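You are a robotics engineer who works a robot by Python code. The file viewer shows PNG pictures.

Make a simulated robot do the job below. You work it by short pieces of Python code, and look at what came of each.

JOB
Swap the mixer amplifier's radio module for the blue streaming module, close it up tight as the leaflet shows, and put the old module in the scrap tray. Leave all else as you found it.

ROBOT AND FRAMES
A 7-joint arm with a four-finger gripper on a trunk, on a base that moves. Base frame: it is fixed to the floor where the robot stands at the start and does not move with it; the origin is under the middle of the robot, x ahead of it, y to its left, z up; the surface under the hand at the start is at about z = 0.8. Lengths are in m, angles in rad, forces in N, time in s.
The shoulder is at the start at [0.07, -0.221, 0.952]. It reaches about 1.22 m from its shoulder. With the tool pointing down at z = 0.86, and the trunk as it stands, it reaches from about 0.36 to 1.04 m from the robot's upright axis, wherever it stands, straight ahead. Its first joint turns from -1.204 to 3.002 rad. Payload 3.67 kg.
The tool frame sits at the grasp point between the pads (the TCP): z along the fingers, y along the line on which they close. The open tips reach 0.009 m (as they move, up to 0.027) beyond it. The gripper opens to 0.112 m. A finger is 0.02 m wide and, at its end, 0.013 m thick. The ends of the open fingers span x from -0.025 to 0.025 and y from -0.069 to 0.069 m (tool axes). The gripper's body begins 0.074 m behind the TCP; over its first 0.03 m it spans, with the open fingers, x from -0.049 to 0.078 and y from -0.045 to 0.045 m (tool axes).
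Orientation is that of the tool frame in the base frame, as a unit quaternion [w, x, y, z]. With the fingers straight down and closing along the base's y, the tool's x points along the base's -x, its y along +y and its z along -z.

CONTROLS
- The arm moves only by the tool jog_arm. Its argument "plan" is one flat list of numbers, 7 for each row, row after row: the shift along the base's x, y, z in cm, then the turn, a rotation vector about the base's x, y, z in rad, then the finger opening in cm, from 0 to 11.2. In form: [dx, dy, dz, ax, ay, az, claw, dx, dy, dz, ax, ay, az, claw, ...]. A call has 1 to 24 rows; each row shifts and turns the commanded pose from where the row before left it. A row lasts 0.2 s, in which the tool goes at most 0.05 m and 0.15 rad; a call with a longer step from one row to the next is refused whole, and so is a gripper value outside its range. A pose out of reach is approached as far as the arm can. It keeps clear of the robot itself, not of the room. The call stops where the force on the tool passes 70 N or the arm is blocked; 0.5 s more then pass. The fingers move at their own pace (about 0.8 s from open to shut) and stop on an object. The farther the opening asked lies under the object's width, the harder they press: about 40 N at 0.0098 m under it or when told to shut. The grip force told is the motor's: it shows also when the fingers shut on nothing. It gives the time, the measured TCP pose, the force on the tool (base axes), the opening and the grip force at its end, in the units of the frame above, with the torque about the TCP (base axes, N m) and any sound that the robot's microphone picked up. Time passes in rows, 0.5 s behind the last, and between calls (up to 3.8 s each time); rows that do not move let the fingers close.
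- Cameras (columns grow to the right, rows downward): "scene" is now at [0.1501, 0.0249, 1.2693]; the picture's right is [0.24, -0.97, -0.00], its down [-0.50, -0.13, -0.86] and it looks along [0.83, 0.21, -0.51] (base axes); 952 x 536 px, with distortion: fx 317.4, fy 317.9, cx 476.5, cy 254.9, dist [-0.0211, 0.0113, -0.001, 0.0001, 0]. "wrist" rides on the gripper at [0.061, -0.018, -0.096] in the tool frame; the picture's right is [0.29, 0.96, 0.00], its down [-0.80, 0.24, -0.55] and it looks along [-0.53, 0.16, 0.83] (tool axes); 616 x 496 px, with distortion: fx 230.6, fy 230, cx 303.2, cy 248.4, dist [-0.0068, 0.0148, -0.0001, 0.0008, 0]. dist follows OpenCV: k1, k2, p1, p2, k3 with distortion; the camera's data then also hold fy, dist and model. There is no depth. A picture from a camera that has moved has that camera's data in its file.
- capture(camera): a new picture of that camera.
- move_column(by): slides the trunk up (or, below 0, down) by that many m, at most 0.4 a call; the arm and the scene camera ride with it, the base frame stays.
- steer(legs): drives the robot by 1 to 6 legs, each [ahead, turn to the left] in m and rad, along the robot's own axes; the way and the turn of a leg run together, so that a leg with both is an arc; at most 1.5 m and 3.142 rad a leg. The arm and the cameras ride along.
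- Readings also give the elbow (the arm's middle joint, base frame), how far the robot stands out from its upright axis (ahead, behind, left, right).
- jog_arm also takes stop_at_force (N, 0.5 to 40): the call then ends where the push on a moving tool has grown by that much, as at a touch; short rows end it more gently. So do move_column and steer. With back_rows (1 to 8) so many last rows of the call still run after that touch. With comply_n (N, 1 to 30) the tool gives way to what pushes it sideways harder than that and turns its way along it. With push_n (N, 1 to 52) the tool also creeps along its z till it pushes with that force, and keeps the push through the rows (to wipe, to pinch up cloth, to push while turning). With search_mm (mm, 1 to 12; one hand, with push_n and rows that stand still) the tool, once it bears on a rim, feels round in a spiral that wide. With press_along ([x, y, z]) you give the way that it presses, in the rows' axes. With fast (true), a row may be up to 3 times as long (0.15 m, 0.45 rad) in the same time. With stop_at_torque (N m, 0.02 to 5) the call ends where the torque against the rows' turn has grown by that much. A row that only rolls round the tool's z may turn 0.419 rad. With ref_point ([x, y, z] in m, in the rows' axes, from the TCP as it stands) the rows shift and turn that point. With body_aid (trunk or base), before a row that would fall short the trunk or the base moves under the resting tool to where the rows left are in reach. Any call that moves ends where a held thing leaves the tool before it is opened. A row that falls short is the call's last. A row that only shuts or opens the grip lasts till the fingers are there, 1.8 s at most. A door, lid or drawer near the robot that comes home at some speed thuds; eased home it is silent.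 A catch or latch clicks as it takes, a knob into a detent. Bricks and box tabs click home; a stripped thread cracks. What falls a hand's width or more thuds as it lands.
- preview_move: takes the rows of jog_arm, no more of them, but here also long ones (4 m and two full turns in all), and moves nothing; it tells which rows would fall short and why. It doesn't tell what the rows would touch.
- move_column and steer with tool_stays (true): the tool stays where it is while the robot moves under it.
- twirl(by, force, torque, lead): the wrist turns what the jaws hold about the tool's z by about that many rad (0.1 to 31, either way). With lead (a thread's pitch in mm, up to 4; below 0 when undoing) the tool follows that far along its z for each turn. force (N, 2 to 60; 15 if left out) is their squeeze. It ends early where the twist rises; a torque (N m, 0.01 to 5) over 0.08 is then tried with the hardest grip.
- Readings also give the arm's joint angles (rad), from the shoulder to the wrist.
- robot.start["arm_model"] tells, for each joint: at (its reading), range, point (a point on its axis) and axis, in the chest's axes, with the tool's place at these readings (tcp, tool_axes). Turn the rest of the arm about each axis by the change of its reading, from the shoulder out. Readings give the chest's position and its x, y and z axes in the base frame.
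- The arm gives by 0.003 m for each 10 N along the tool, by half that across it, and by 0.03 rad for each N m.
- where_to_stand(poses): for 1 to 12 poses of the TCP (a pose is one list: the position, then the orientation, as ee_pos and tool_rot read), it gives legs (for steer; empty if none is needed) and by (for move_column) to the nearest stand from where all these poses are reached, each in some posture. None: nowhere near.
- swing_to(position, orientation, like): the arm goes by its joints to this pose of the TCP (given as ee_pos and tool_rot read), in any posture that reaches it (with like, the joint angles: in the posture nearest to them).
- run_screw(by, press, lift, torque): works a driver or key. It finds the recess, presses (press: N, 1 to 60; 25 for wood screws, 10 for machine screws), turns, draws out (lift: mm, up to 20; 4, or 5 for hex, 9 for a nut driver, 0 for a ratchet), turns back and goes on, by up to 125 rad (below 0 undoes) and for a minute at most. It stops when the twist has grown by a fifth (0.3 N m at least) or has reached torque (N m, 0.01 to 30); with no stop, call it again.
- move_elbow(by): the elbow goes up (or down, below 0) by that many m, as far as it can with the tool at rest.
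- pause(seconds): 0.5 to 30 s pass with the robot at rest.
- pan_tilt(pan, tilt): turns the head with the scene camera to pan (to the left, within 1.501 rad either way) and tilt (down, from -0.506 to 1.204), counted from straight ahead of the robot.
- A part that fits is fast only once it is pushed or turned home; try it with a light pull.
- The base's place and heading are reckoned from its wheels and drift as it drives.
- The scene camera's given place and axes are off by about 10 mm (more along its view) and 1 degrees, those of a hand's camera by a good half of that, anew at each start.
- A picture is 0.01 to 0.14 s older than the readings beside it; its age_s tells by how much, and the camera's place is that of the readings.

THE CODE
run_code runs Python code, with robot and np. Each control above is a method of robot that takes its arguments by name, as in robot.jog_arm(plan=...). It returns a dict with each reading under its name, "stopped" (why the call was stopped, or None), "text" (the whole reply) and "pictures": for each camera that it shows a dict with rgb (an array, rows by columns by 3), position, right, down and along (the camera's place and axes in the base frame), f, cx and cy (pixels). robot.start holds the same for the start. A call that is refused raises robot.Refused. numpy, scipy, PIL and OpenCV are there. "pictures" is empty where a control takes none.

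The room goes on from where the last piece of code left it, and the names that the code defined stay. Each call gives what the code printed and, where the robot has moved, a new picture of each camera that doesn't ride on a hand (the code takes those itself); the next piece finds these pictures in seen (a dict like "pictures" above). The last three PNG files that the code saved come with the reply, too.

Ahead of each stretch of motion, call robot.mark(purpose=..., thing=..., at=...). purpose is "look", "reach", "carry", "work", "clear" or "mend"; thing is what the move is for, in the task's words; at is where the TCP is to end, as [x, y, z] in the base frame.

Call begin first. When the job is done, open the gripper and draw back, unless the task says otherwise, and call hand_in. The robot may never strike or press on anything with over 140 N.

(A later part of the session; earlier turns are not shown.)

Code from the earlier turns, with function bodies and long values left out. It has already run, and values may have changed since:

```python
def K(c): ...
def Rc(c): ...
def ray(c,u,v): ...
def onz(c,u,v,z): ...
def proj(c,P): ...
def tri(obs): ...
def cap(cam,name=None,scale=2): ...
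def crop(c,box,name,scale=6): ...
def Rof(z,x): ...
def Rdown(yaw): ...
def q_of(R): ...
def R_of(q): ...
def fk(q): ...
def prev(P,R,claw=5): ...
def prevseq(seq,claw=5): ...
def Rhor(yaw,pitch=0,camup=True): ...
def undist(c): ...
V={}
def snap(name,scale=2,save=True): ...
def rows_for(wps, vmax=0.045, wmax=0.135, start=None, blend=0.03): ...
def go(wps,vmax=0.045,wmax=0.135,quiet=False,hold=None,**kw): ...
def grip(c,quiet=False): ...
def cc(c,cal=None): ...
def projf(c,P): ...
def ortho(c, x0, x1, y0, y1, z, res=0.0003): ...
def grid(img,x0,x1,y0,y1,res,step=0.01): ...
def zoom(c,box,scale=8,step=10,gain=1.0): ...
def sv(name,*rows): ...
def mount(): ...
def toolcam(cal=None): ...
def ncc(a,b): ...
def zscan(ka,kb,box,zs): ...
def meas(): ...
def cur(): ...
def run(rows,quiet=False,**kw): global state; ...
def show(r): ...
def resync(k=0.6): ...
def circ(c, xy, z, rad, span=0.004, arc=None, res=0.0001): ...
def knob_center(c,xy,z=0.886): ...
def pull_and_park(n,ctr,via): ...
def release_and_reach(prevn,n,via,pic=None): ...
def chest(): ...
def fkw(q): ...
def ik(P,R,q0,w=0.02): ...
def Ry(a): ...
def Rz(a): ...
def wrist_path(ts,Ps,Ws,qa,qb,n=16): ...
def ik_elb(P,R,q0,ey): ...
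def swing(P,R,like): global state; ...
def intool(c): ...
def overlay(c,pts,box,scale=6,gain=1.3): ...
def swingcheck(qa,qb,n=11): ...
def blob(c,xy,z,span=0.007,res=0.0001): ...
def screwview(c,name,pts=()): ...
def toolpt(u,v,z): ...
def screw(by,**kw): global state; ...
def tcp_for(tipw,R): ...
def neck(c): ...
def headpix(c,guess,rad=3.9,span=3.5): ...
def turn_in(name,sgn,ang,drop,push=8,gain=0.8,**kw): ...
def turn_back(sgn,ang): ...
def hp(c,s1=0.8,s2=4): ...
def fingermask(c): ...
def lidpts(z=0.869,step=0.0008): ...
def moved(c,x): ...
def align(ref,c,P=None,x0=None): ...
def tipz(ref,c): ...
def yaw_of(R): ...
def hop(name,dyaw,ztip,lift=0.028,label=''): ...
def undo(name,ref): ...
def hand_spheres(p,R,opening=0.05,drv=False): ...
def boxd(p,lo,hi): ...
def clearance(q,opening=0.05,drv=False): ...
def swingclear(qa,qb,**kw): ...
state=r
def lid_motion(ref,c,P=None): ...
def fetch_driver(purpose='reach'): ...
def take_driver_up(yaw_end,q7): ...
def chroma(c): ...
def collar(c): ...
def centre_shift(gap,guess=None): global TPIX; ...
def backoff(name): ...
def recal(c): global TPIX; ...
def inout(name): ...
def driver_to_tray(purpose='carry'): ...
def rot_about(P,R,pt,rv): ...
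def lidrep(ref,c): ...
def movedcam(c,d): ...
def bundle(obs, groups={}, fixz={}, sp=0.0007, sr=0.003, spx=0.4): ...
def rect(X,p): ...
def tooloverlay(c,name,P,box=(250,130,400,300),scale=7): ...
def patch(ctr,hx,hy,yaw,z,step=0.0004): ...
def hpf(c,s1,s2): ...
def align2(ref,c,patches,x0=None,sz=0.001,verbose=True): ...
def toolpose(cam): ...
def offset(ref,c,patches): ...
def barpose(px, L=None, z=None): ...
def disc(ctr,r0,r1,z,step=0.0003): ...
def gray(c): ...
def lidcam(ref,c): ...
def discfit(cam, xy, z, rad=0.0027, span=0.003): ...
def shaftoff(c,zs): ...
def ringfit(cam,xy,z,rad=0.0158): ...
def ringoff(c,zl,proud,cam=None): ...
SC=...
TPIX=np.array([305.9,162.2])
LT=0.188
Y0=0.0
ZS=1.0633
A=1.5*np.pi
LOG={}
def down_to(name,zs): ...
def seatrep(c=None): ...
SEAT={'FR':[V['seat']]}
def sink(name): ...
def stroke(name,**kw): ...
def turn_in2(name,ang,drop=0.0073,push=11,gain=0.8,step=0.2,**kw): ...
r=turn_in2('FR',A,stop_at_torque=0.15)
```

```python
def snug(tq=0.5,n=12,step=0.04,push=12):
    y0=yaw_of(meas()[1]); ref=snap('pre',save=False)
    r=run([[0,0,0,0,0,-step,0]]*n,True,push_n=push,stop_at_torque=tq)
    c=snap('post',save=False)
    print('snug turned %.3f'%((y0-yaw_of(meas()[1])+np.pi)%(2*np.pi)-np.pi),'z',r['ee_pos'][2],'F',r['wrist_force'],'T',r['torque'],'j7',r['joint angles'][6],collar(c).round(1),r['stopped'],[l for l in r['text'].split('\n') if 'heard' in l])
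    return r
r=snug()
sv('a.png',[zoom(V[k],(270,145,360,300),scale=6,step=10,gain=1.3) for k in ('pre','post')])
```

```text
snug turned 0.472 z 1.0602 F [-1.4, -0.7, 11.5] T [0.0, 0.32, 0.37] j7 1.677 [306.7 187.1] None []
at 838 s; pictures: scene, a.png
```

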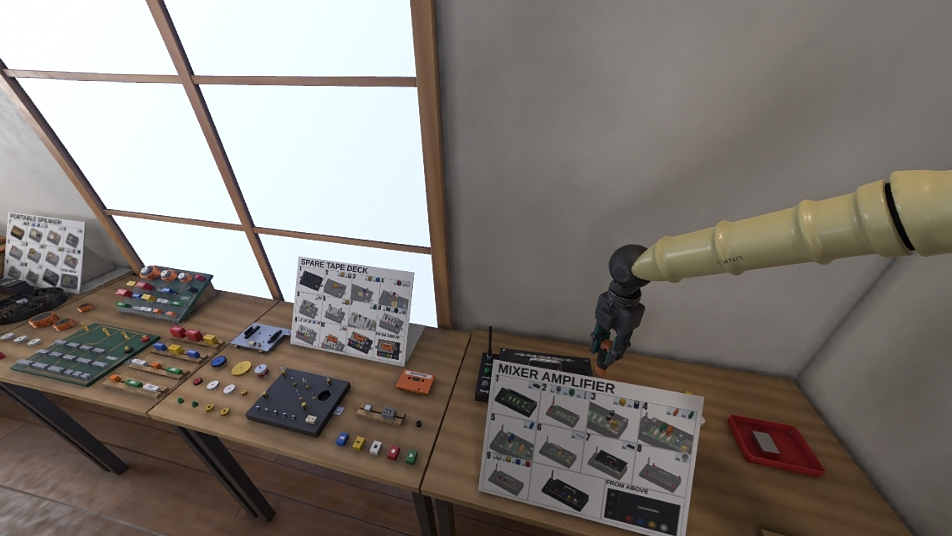

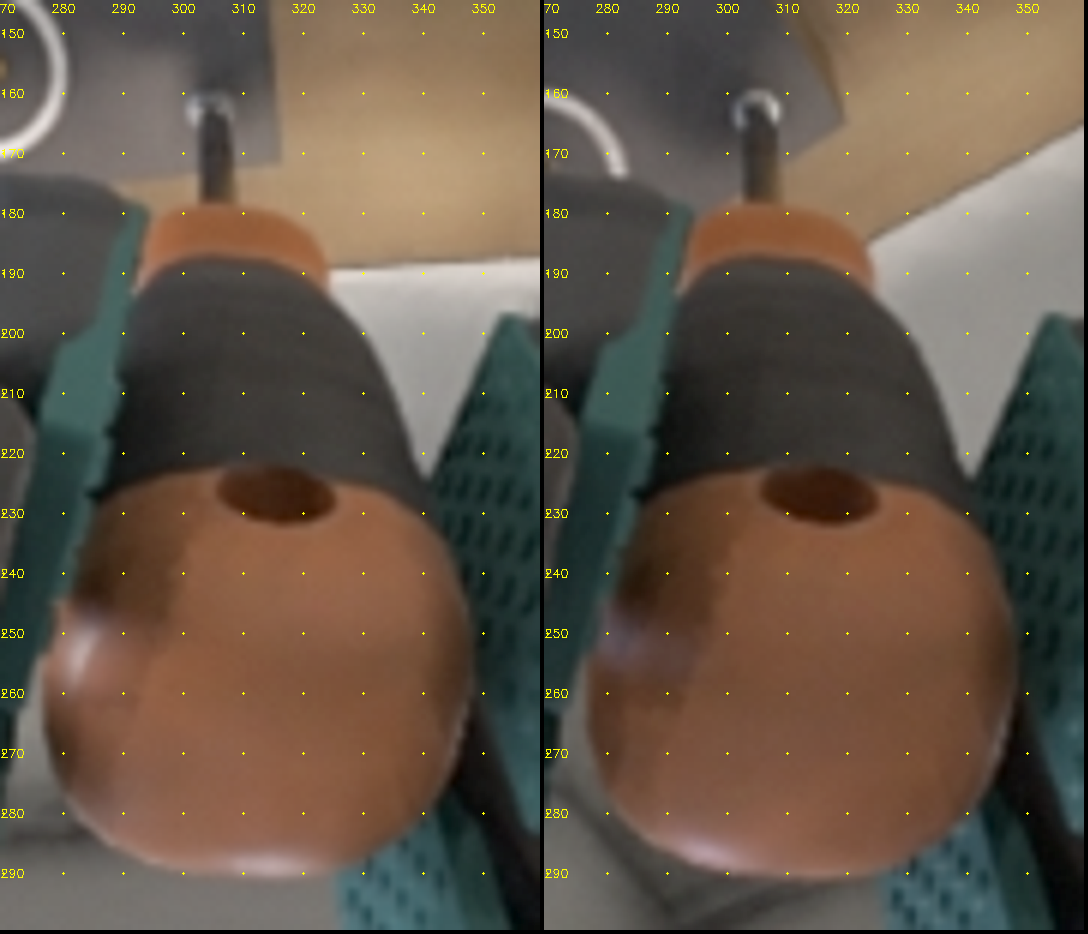

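```python
r=snug(tq=0.25,n=9)
sv('a.png',[zoom(V[k],(270,145,360,300),scale=6,step=10,gain=1.3) for k in ('pre','post')])
```

```text
snug turned 0.353 z 1.0598 F [-1.2, 0.5, 10.3] T [-0.11, 0.31, 0.54] j7 1.998 [307.5 186.9] None []
at 841 s; pictures: scene, a.png
```

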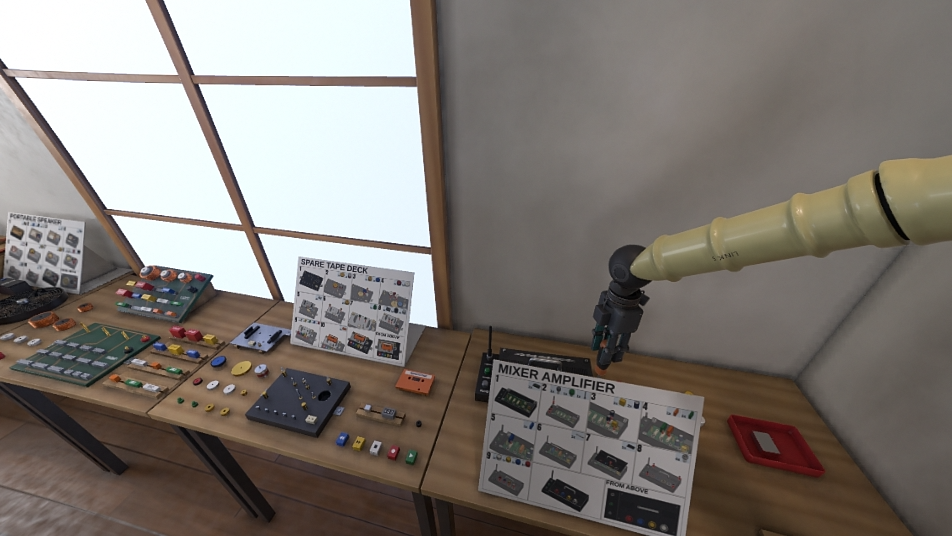

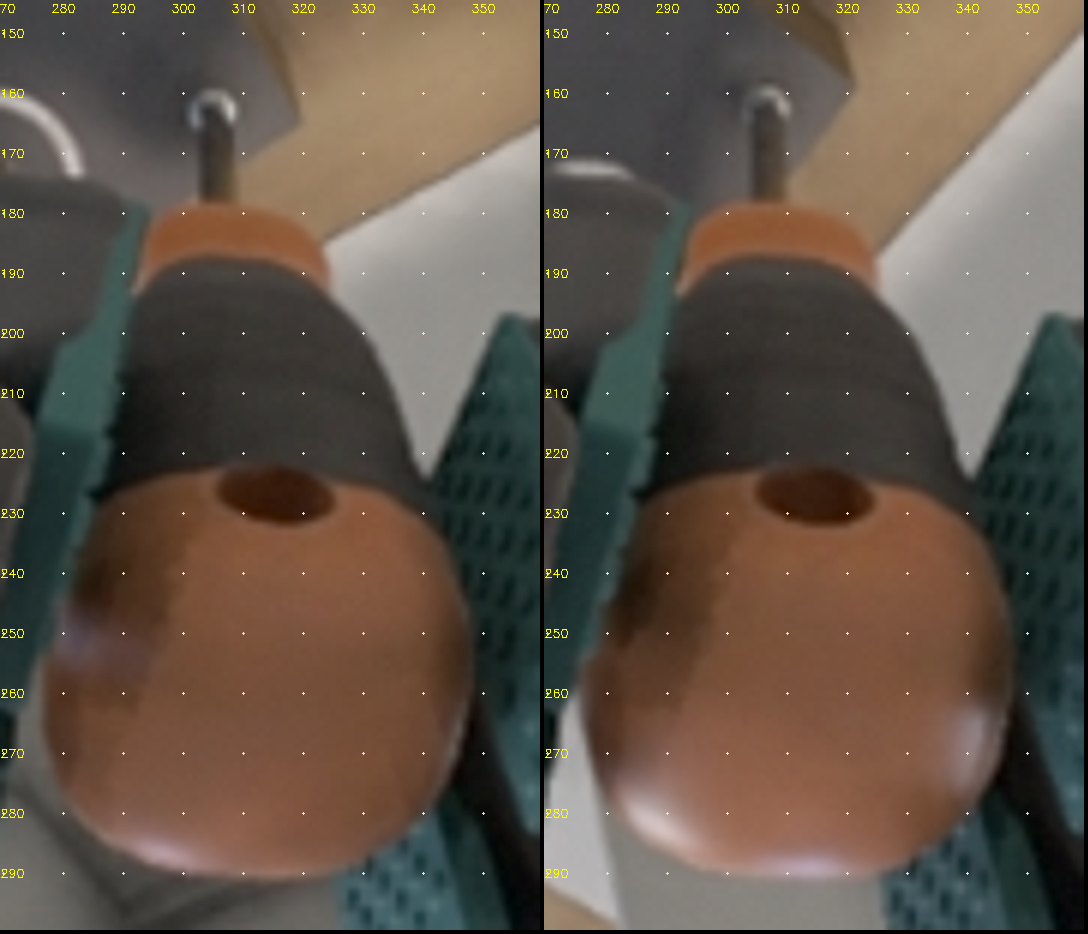

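```python
recal(V['post'])
DONE={'FR':0.54}
def back_to_start(): return (Y0-yaw_of(meas()[1]))%(2*np.pi)
run([[0,0,0.15,0,0,0.025,0]],True)
dy=back_to_start(); print(dy)
r=hop('BR',dy,0.889,label='back right')
c=snap('s1',save=False)
sv('a.png',[screwview(c,'',[np.r_[SC['BR'],0.8745]])])
print(centre_shift(meas()[0][2]-ZS),TPIX)
```

```text
recal [array([307.4932, 186.9234]), array([306.4783, 162.6664])]
4.258845642510613
pos [0.9722, 0.1713, 1.0774] q [0.0, -0.001, 1.0, 0.001] F [0.0, 0.4, -0.8] T [-0.02, 0.01, 0.05] open 0.0316 grip 39.9 J [1.834, 0.522, 1.147, 1.452, 1.843, 1.316, -2.286] elb [0.6393, -0.1614, 1.4082] t 845.8
  > stops so far: 1
(array([ 0.0012, -0.0011]), array([305.3589, 160.443 ])) [306.7379 162.5567]
at 846 s; pictures: scene, a.png
```

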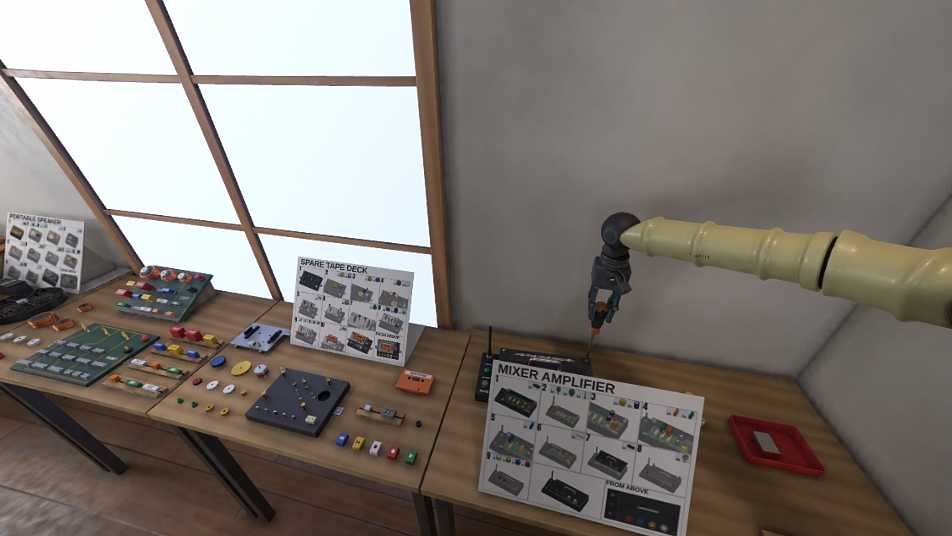

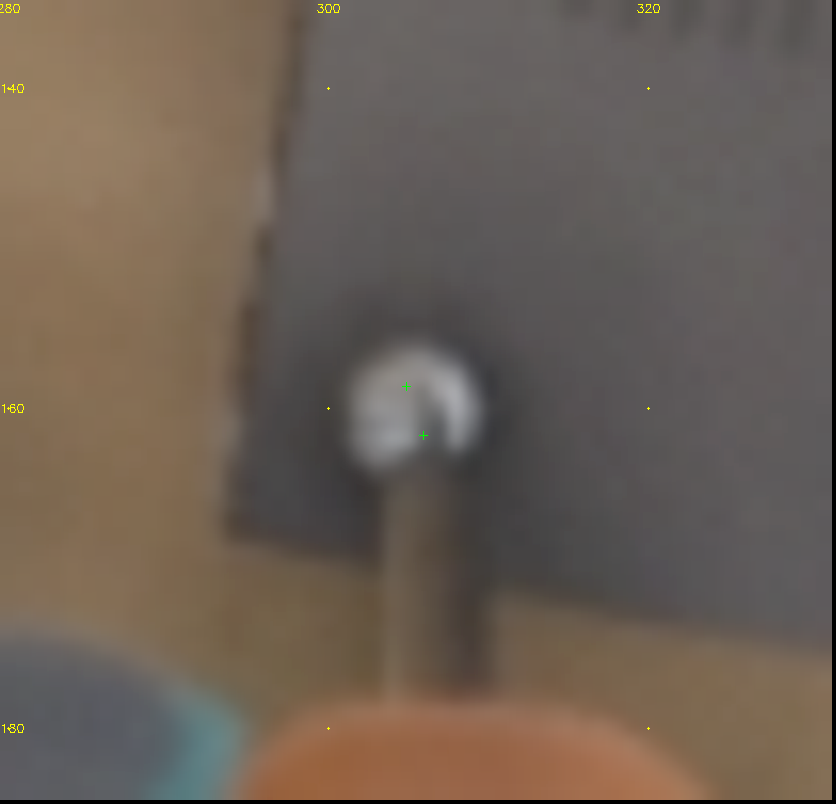

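```python
def run_down(name,label,nst=5):
    robot.mark(purpose='work',thing='%s lid screw'%label,at=[float(x) for x in np.r_[SC[name],1.06]])
    down_to(name,ZS)
    r=turn_in(name,-1,A,0.0073,stop_at_torque=0.25)
    if r is None or r['stopped']: return False
    SEAT[name]=[V['seat']]
    if r['ee_pos'][2]>ZS+0.0015 or np.linalg.norm(headpix(V['seat'],TPIX)-TPIX)>3: print('not seated?'); return False
    recal(V['seat'])
    for i in range(nst-1):
        r=stroke(name,stop_at_torque=0.25)
        if r is None or r['stopped']: return False
        if r['ee_pos'][2]>ZS+0.001-0.0005*(i+1)+0.0008 or r['elbow'][2]<1.25 or r['elbow'][1]<-0.3: print('check'); return False
    return True
ok=run_down('BR','back right'); print(ok,state['elbow'],state['joint angles'],state['clock'])
sv('a.png',[screwview(V['tmp'],''),screwview(V['seat'],'')])
```

```text
first corr [ 0.0011 -0.001 ] [305.3781 160.3989]
BR 1 corr mm [-0.7 -0.5] in z 1.0631 [0.2, 0.5, 1.9] | end z 1.0631 fk 1.0630 F [1.6, 1.3, 6.4] Tz -0.03 j7 2.238 elbz 1.5323 seat px [306.194  161.8368] None
recal [array([307.5219, 186.8152]), array([306.194 , 161.8368])]
BR 2 corr mm [0.9 1.4] in z 1.0628 [-0.2, -1.3, 5.7] | end z 1.0619 fk 1.0614 F [1.3, -0.5, 7.2] Tz -0.02 j7 2.267 elbz 1.5175 seat px [306.8498 160.7502] None
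    sunk since first stroke 0.35 mm (xy [0.4 1.5]) n=4183 collar [307.77 186.43]
BR 3 corr mm [ 1.  -0.4] in z 1.0613 [-0.2, -0.3, 8.2] | end z 1.0618 fk 1.0619 F [0.3, 1.3, 5.2] Tz 0.01 j7 2.278 elbz 1.5164 seat px [306.3265 160.8563] None
    sunk since first stroke 0.97 mm (xy [-0.2  1.1]) n=4183 collar [307.64 186.58]
BR 4 corr mm [-0.3  0.9] in z 1.0626 [-0.3, -0.2, 4.4] | end z 1.0600 fk 1.0610 F [0.9, 1.9, 9.0] Tz 0.03 j7 2.288 elbz 1.5117 seat px [306.666  160.8307] None
    sunk since first stroke 1.62 mm (xy [0.  1.4]) n=4183 collar [307.63 186.49]
BR 5 corr mm [ 0.4 -0.3] in z 1.0611 [-0.5, -0.8, 6.2] | end z 1.0602 fk 1.0605 F [-1.1, 0.6, 9.3] Tz 0.01 j7 2.29 elbz 1.5075 seat px [306.1125 161.3618] None
    sunk since first stroke 2.19 mm (xy [-0.4  1. ]) n=4183 collar [307.45 186.6 ]
True [0.6368, -0.0832, 1.5075] [2.056, 0.349, 0.7, 1.445, 2.204, 1.028, 2.29] 883.7
at 884 s; pictures: scene, a.png
```

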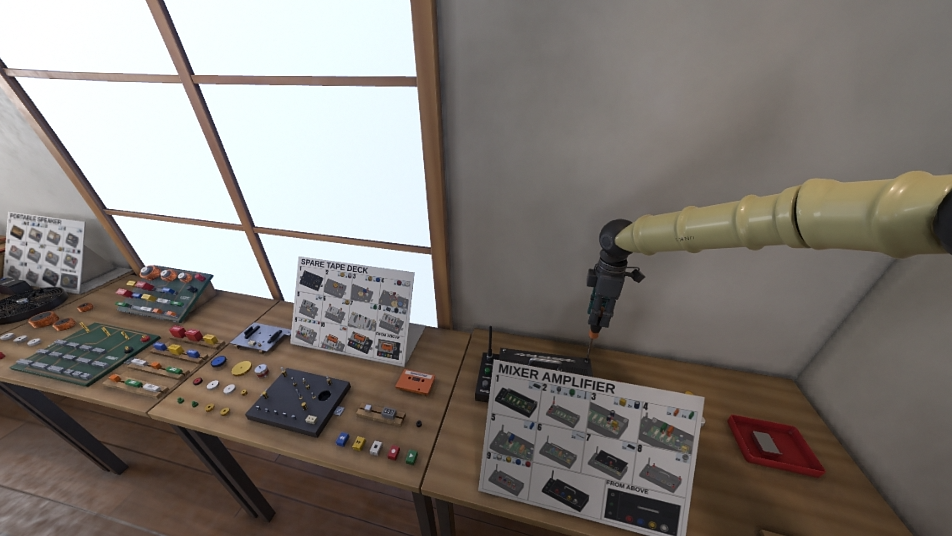

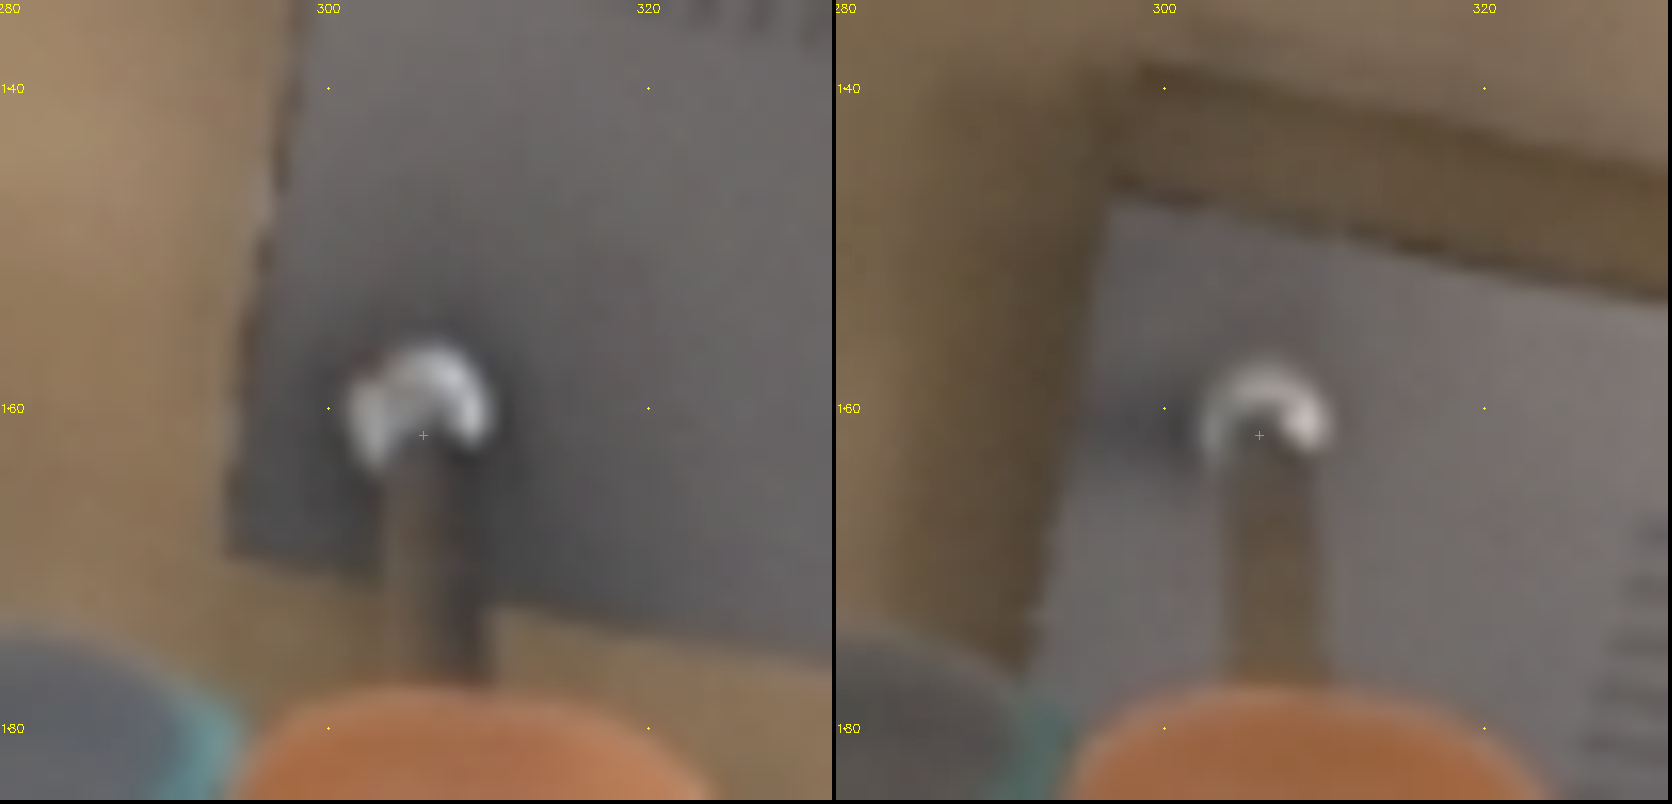

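```python
turn_back(-1,A)
r=turn_in2('BR',4.8,push=12,stop_at_torque=0.55)
print([l for l in r['text'].split('\n') if 'heard' in l])
sv('a.png',[zoom(V[k],(270,145,360,300),scale=6,step=10,gain=1.3) for k in ('tmp','seat')])
```

```text
!! stopped in row 22: the torque grew by the amount asked; the commanded pose is now the measured one []
BR 6 corr mm [ 0.4 -0.1] in z 1.0604 [-0.8, -0.3, 6.4] | end z 1.0581 turned 4.17 F [-0.5, 1.1, 0.1] T [0.07, 0.0, -0.01] j7 1.785 elb [0.6384, -0.1017, 1.4924] seat px [305.9 162.1] [307.4 186.8] stopped in row 22: the torque grew by the amount asked; the commanded pose is now the measured one
[]
at 893 s; pictures: scene, a.png
```

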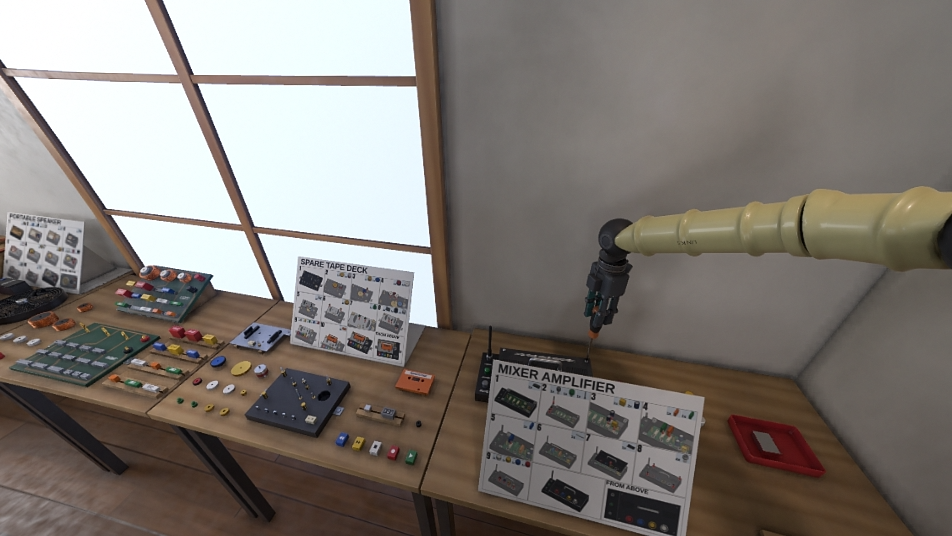

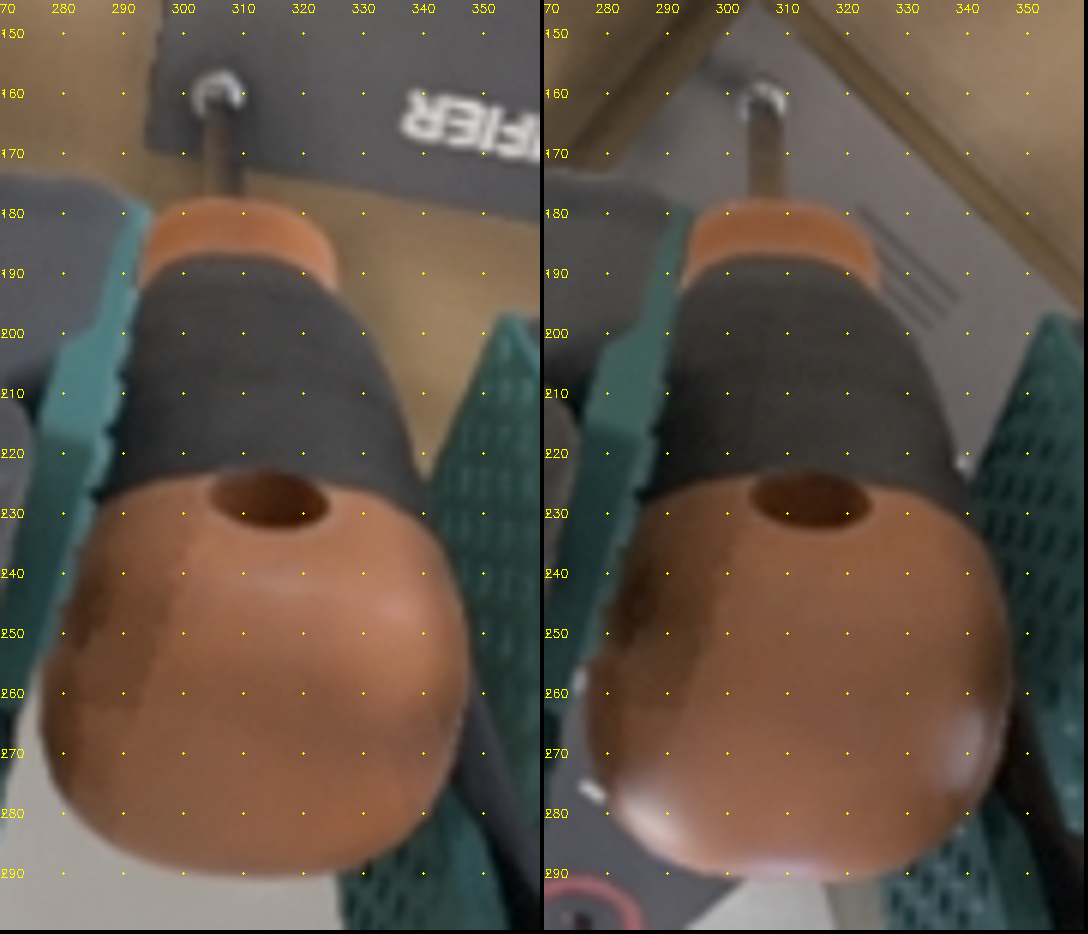

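```python
recal(V['seat']); DONE['BR']=0.55; ZS=1.0628
dy=back_to_start(); print(dy)
r=hop('BL',dy,0.889,label='back left')
c=snap('s2',save=False)
d,h=centre_shift(meas()[0][2]-ZS); print(d,h,TPIX)
ok=False
if np.linalg.norm(d)<0.004:
    ok=run_down('BL','back left')
print(ok,state['elbow'],state['joint angles'],state['clock'])
sv('a.png',[screwview(V['s2'],'',[np.r_[SC['BL'],0.8745]]),screwview(V['seat'],'')])
```

```text
recal [array([307.3645, 186.7692]), array([305.8783, 162.0644])]
4.168228072742503
pos [0.9483, 0.4144, 1.0772] q [0.001, 0.003, 1.0, 0.0] F [-0.6, 0.1, -0.9] T [0.01, 0.01, 0.01] open 0.0316 grip 39.7 J [1.745, 0.178, 1.285, 1.295, 1.808, 1.375, -2.053] elb [0.6946, 0.0151, 1.3808] t 897.3
  > stops so far: 1
[0.0005 0.    ] [305.8112 159.5275] [306.0646 161.9768]
first corr [0.0005 0.0001] [305.8062 159.5463]
BL 1 corr mm [-0.6  0.1] in z 1.0639 [-0.2, -0.7, 4.3] | end z 1.0613 fk 1.0622 F [0.6, 1.2, 8.0] Tz 0.02 j7 2.506 elbz 1.4914 seat px [306.1852 160.2074] None
recal [array([307.5394, 186.6594]), array([306.1852, 160.2074])]
BL 2 corr mm [ 2.8 -0.2] in z 1.0618 [0.2, -0.4, 7.0] | end z 1.0612 fk 1.0616 F [-1.0, -0.7, 7.5] Tz 0.03 j7 2.525 elbz 1.4795 seat px [305.7828 160.9156] None
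    sunk since first stroke 0.69 mm (xy [-0.2 -0.4]) n=23910 collar [307.5  186.74]
BL 3 corr mm [0.2 0.6] in z 1.0622 [-1.7, -0.3, 5.4] | end z 1.0611 fk 1.0606 F [-2.2, -0.6, 7.9] Tz -0.04 j7 2.532 elbz 1.4717 seat px [305.788  161.4267] None
    sunk since first stroke 1.34 mm (xy [-0.1 -0.6]) n=23930 collar [307.48 186.83]
BL 4 corr mm [-0.1  0.1] in z 1.0634 [-0.4, 0.0, 12.7] | end z 1.0616 fk 1.0598 F [0.2, -0.1, 7.9] Tz 0.04 j7 2.548 elbz 1.4682 seat px [306.7786 162.1255] None
    sunk since first stroke 2.09 mm (xy [ 0.7 -0.6]) n=23814 collar [307.78 186.96]
BL 5 corr mm [-0.7 -0.6] in z 1.0633 [0.6, -0.7, 12.2] | end z 1.0604 fk 1.0599 F [-0.6, -0.3, 7.6] Tz -0.01 j7 2.555 elbz 1.4702 seat px [306.6276 162.2163] None
    sunk since first stroke 2.66 mm (xy [ 0.7 -0.9]) n=23871 collar [307.72 187.11]
True [0.6798, 0.0684, 1.4702] [1.937, 0.061, 0.913, 1.281, 2.157, 1.131, 2.555] 935.2
at 935 s; pictures: scene, a.png
```

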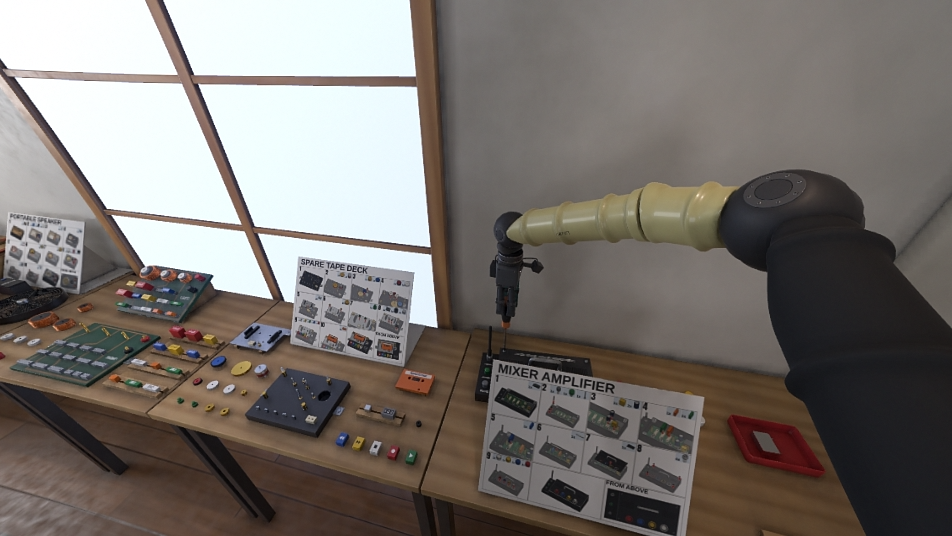

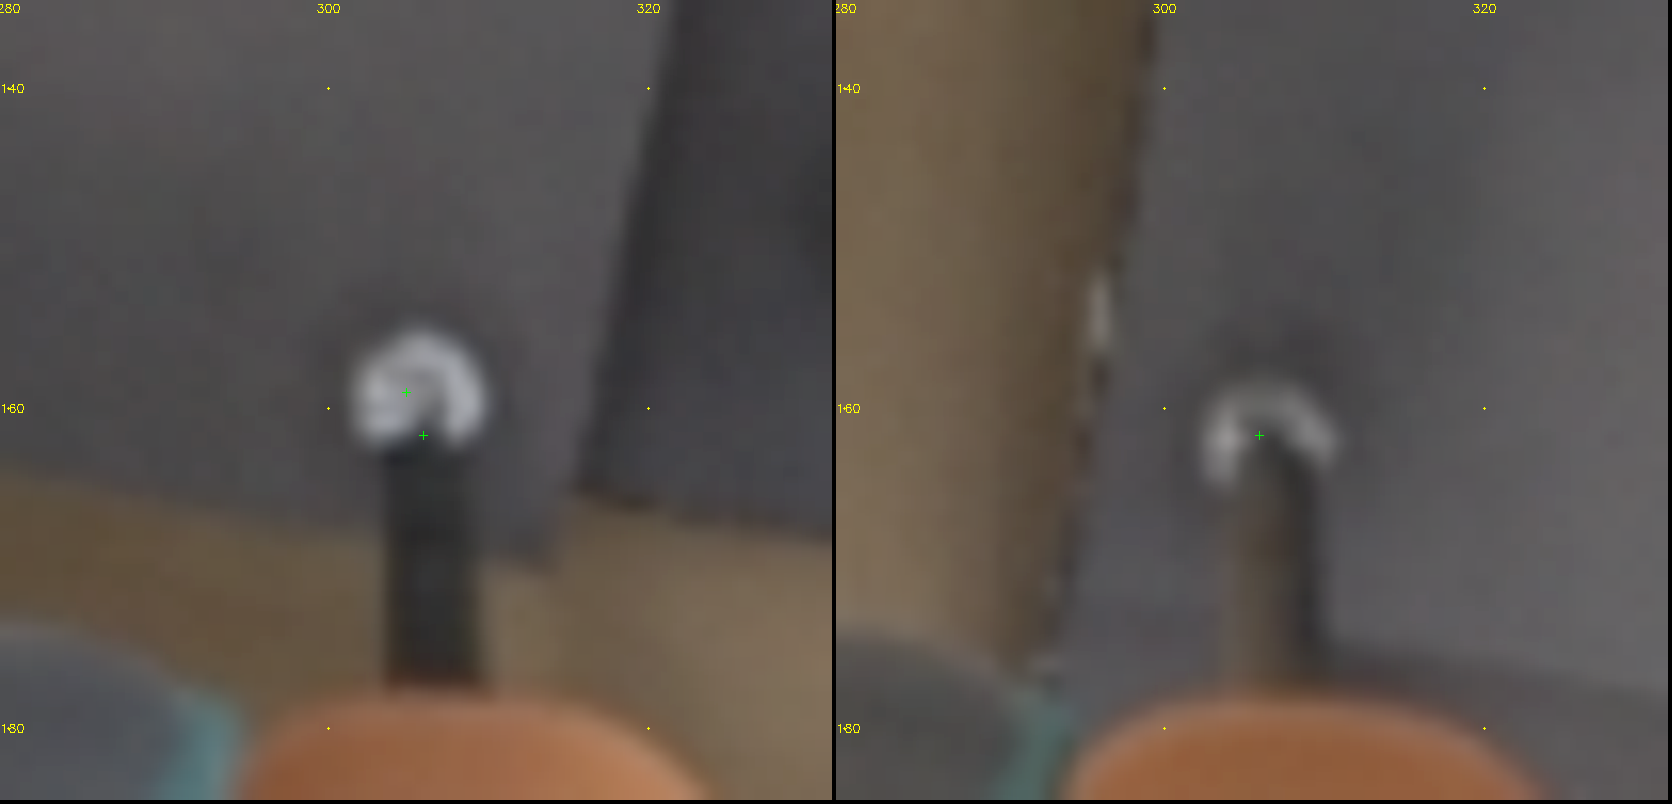

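```python
recal(V['seat'])
turn_back(-1,A)
r=turn_in2('BL',4.8,push=12,stop_at_torque=0.55)
print([l for l in r['text'].split('\n') if 'heard' in l])
sv('a.png',[zoom(V[k],(270,145,360,300),scale=6,step=10,gain=1.3) for k in ('tmp','seat')])
```

```text
recal [array([307.7166, 187.1101]), array([306.6276, 162.2163])]
!! stopped in row 15: the torque grew by the amount asked; the commanded pose is now the measured one []
BL 6 corr mm [-0.8 -0.7] in z 1.0602 [-0.8, -2.2, 5.2] | end z 1.0595 turned 2.72 F [-0.8, -0.1, 0.1] T [0.07, 0.01, 0.0] j7 0.639 elb [0.6926, 0.0282, 1.4105] seat px [305.  163.2] [307.3 187.6] stopped in row 15: the torque grew by the amount asked; the commanded pose is now the measured one
[]
at 943 s; pictures: scene, a.png
```

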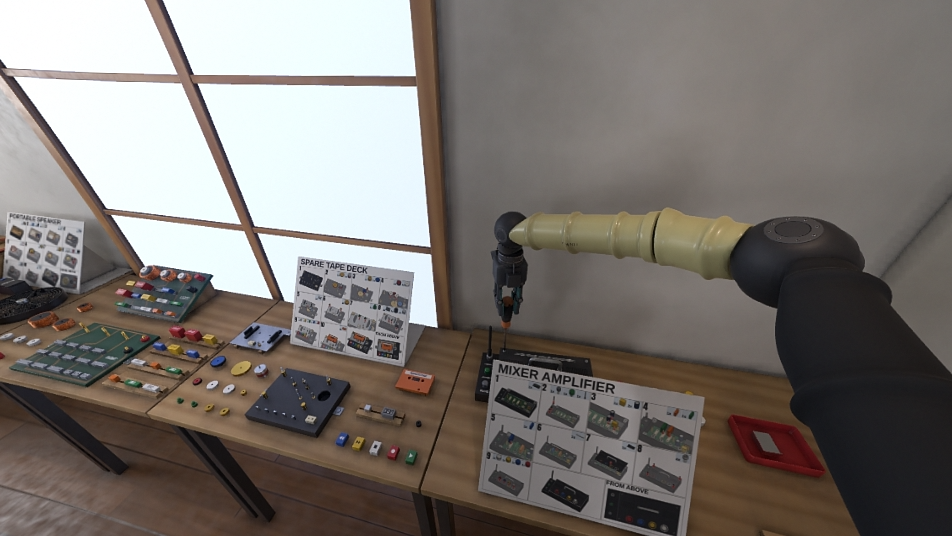

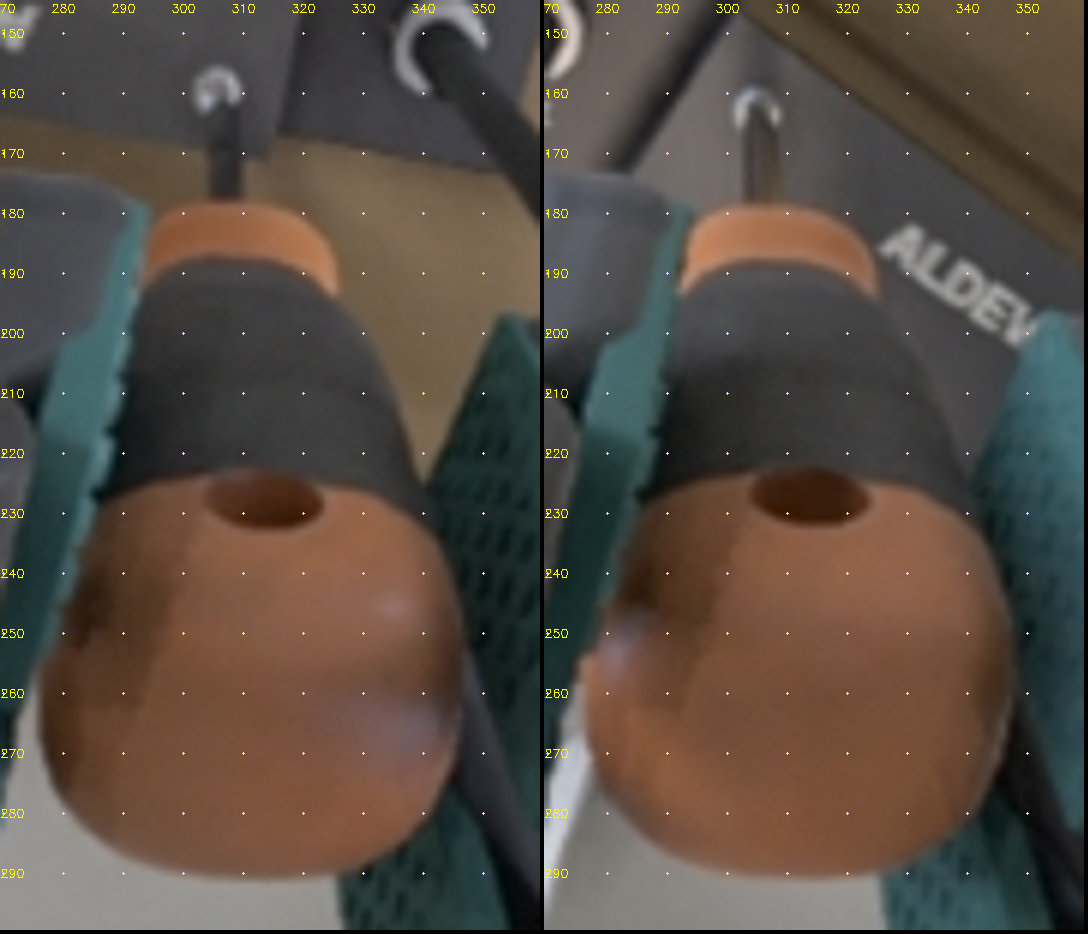

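```python
r=snug(tq=0.6,n=4,step=0.03)
```

```text
!! stopped in row 4: the torque grew by the amount asked; the commanded pose is now the measured one []
snug turned 0.100 z 1.0594 F [-0.2, -0.4, 0.9] T [0.01, -0.03, 0.11] j7 0.738 [307.2 187.7] stopped in row 4: the torque grew by the amount asked; the commanded pose is now the measured one []
at 945 s; pictures: scene
```

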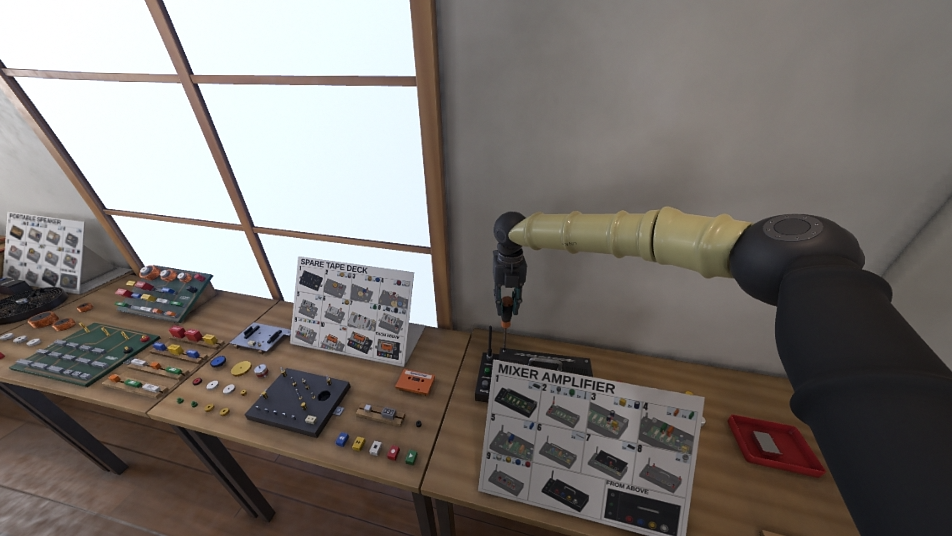

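```python
recal(V['post']); DONE['BL']=0.6; ZS=1.0622; Y0=0.25
dy=back_to_start(); print(dy)
r=hop('FL',dy,0.8885,label='front left')
c=snap('s3',save=False)
d,h=centre_shift(meas()[0][2]-ZS); print(d,h,TPIX)
ok=False
if np.linalg.norm(d)<0.004:
    ok=run_down('FL','front left')
print(ok,state['elbow'],state['joint angles'],state['clock'])
sv('a.png',[screwview(V['s3'],'',[np.r_[SC['FL'],0.8745]]),screwview(V['seat'],'')])
```

```text
recal [array([307.1581, 187.687 ]), array([304.903, 163.423])]
3.0783876677799284
pos [0.8257, 0.4034, 1.0766] q [0.0, -0.125, 0.992, 0.0] F [-0.6, 0.4, -0.8] T [0.01, -0.02, 0.0] open 0.0316 grip 39.6 J [1.749, 0.3, 1.339, 1.669, 1.726, 1.379, -2.049] elb [0.6841, -0.0514, 1.3851] t 948.6
  > stops so far: 1
[-0.0015  0.0008] [305.8249 159.8221] [304.7192 163.5292]
first corr [-0.0016  0.0006] [305.7949 159.7113]
FL 1 corr mm [-0.1 -0.6] in z 1.0634 [-0.3, -1.3, 2.8] | end z 1.0618 fk 1.0619 F [1.6, 0.9, 7.1] Tz 0.0 j7 2.564 elbz 1.5188 seat px [306.7579 161.1527] None
not seated?
False [0.6535, 0.0181, 1.5188] [2.039, 0.161, 0.932, 1.676, 2.04, 1.021, 2.564] 954.2
at 954 s; pictures: scene, a.png
```

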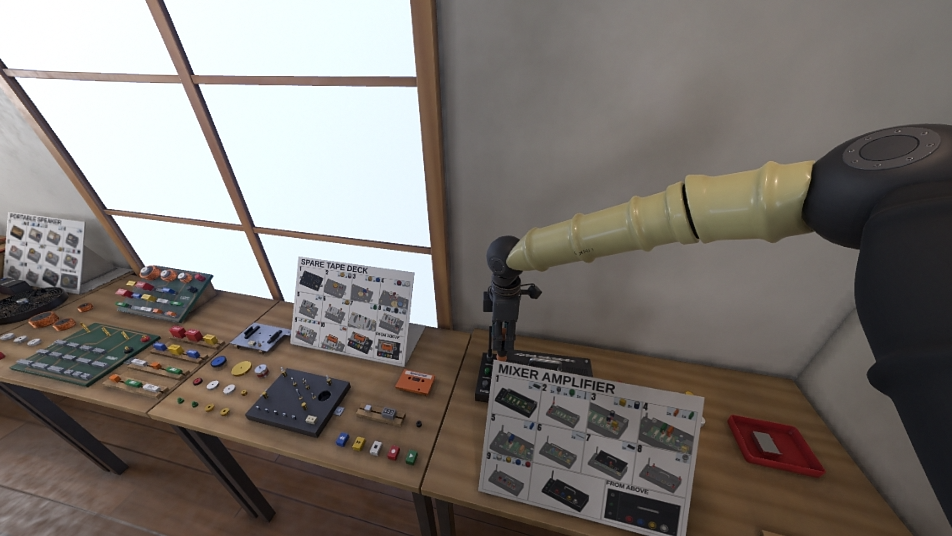

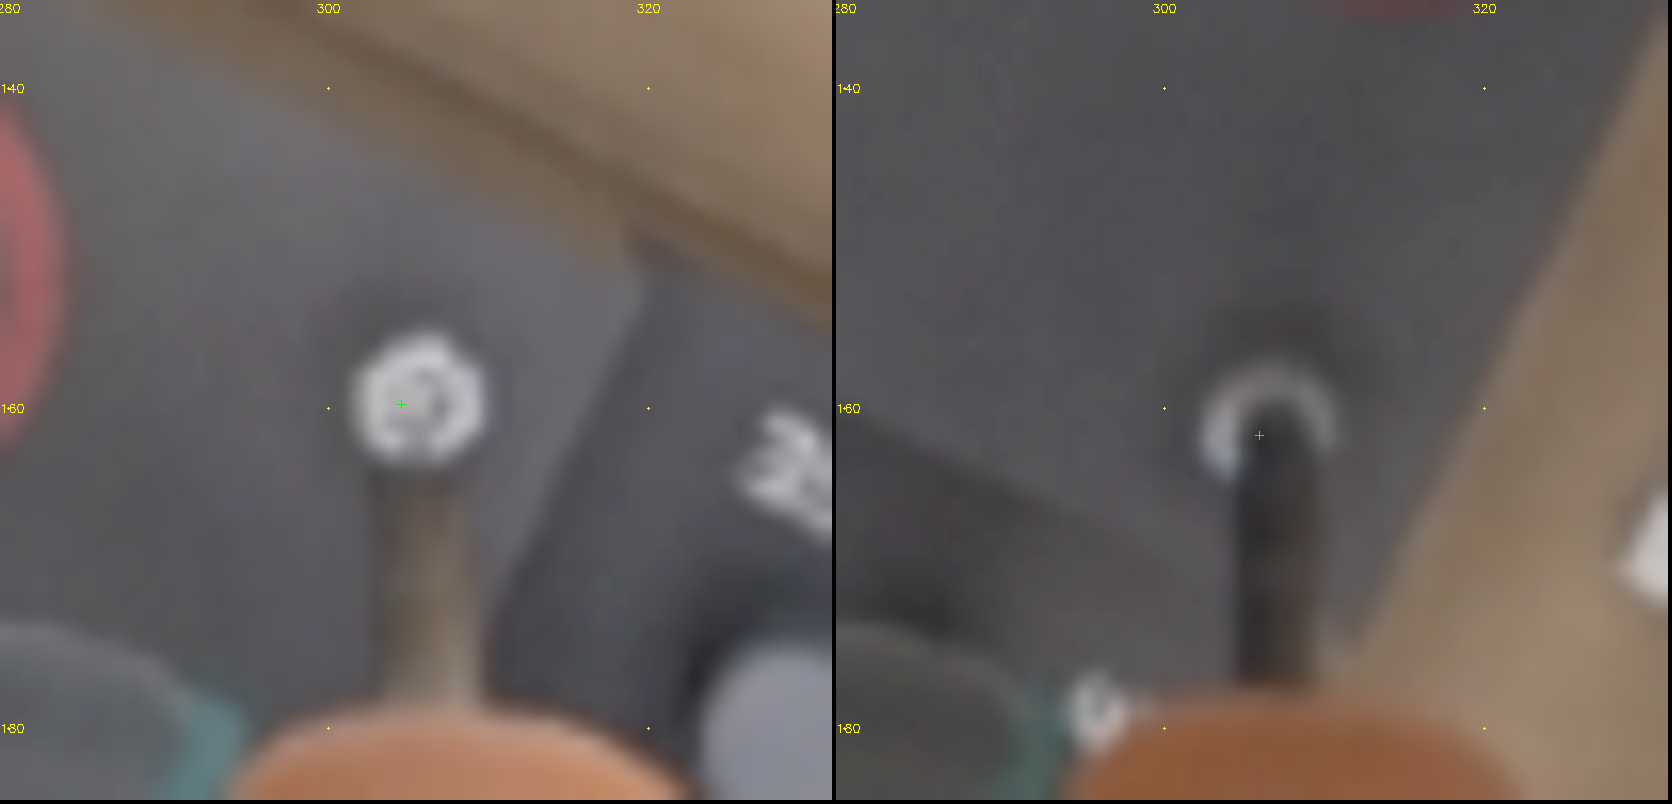

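```python
recal(V['seat'])
for i in range(4):
    r=stroke('FL',stop_at_torque=0.25)
    if r is None or r['stopped']: break
    if r['ee_pos'][2]>ZS+0.0018-0.0005*(i+1) or r['elbow'][2]<1.25: print('check'); break
    recal(V['seat'])
print(state['elbow'],state['joint angles'],state['clock'])
sv('a.png',[screwview(V['tmp'],''),screwview(V['seat'],'')])
```

```text
recal [array([307.7142, 186.7805]), array([306.7579, 161.1527])]
FL 2 corr mm [ 3.1 -0.3] in z 1.0618 [0.2, -1.7, 7.8] | end z 1.0619 fk 1.0611 F [-0.5, 0.4, 10.1] Tz 0.01 j7 2.527 elbz 1.5306 seat px [305.9431 162.604 ] None
    sunk since first stroke 0.74 mm (xy [-0.3 -1.3]) n=20626 collar [307.36 187.17]
recal [array([307.3581, 187.1682]), array([305.9431, 162.604 ])]
FL 3 corr mm [ 0.5 -0.6] in z 1.0612 [-1.0, 0.5, 6.9] | end z 1.0612 fk 1.0612 F [-0.8, 1.0, 7.0] Tz 0.01 j7 2.512 elbz 1.5362 seat px [305.9532 162.549 ] None
    sunk since first stroke 1.36 mm (xy [-0.3 -1.2]) n=20643 collar [307.42 187.06]
recal [array([307.4178, 187.0592]), array([305.9532, 162.549 ])]
FL 4 corr mm [-1.4  0.5] in z 1.0608 [-0.4, -0.2, 6.3] | end z 1.0608 fk 1.0602 F [-1.0, 0.7, 7.6] Tz 0.02 j7 2.496 elbz 1.546 seat px [305.9311 161.7328] None
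    sunk since first stroke 1.87 mm (xy [-0.5 -0.6]) n=20603 collar [307.39 186.92]
recal [array([307.3935, 186.9187]), array([305.9311, 161.7328])]
FL 5 corr mm [1.4 0.1] in z 1.0603 [1.0, 0.2, 6.3] | end z 1.0601 fk 1.0603 F [-0.7, 1.3, 5.6] Tz 0.03 j7 2.477 elbz 1.5467 seat px [306.0789 161.8975] None
    sunk since first stroke 2.34 mm (xy [-0.5 -0.5]) n=20578 collar [307.51 186.88]
recal [array([307.5116, 186.8789]), array([306.0789, 161.8975])]
[0.6413, 0.0473, 1.5467] [2.105, 0.094, 0.827, 1.66, 2.176, 0.942, 2.477] 986.9
at 987 s; pictures: scene, a.png
```

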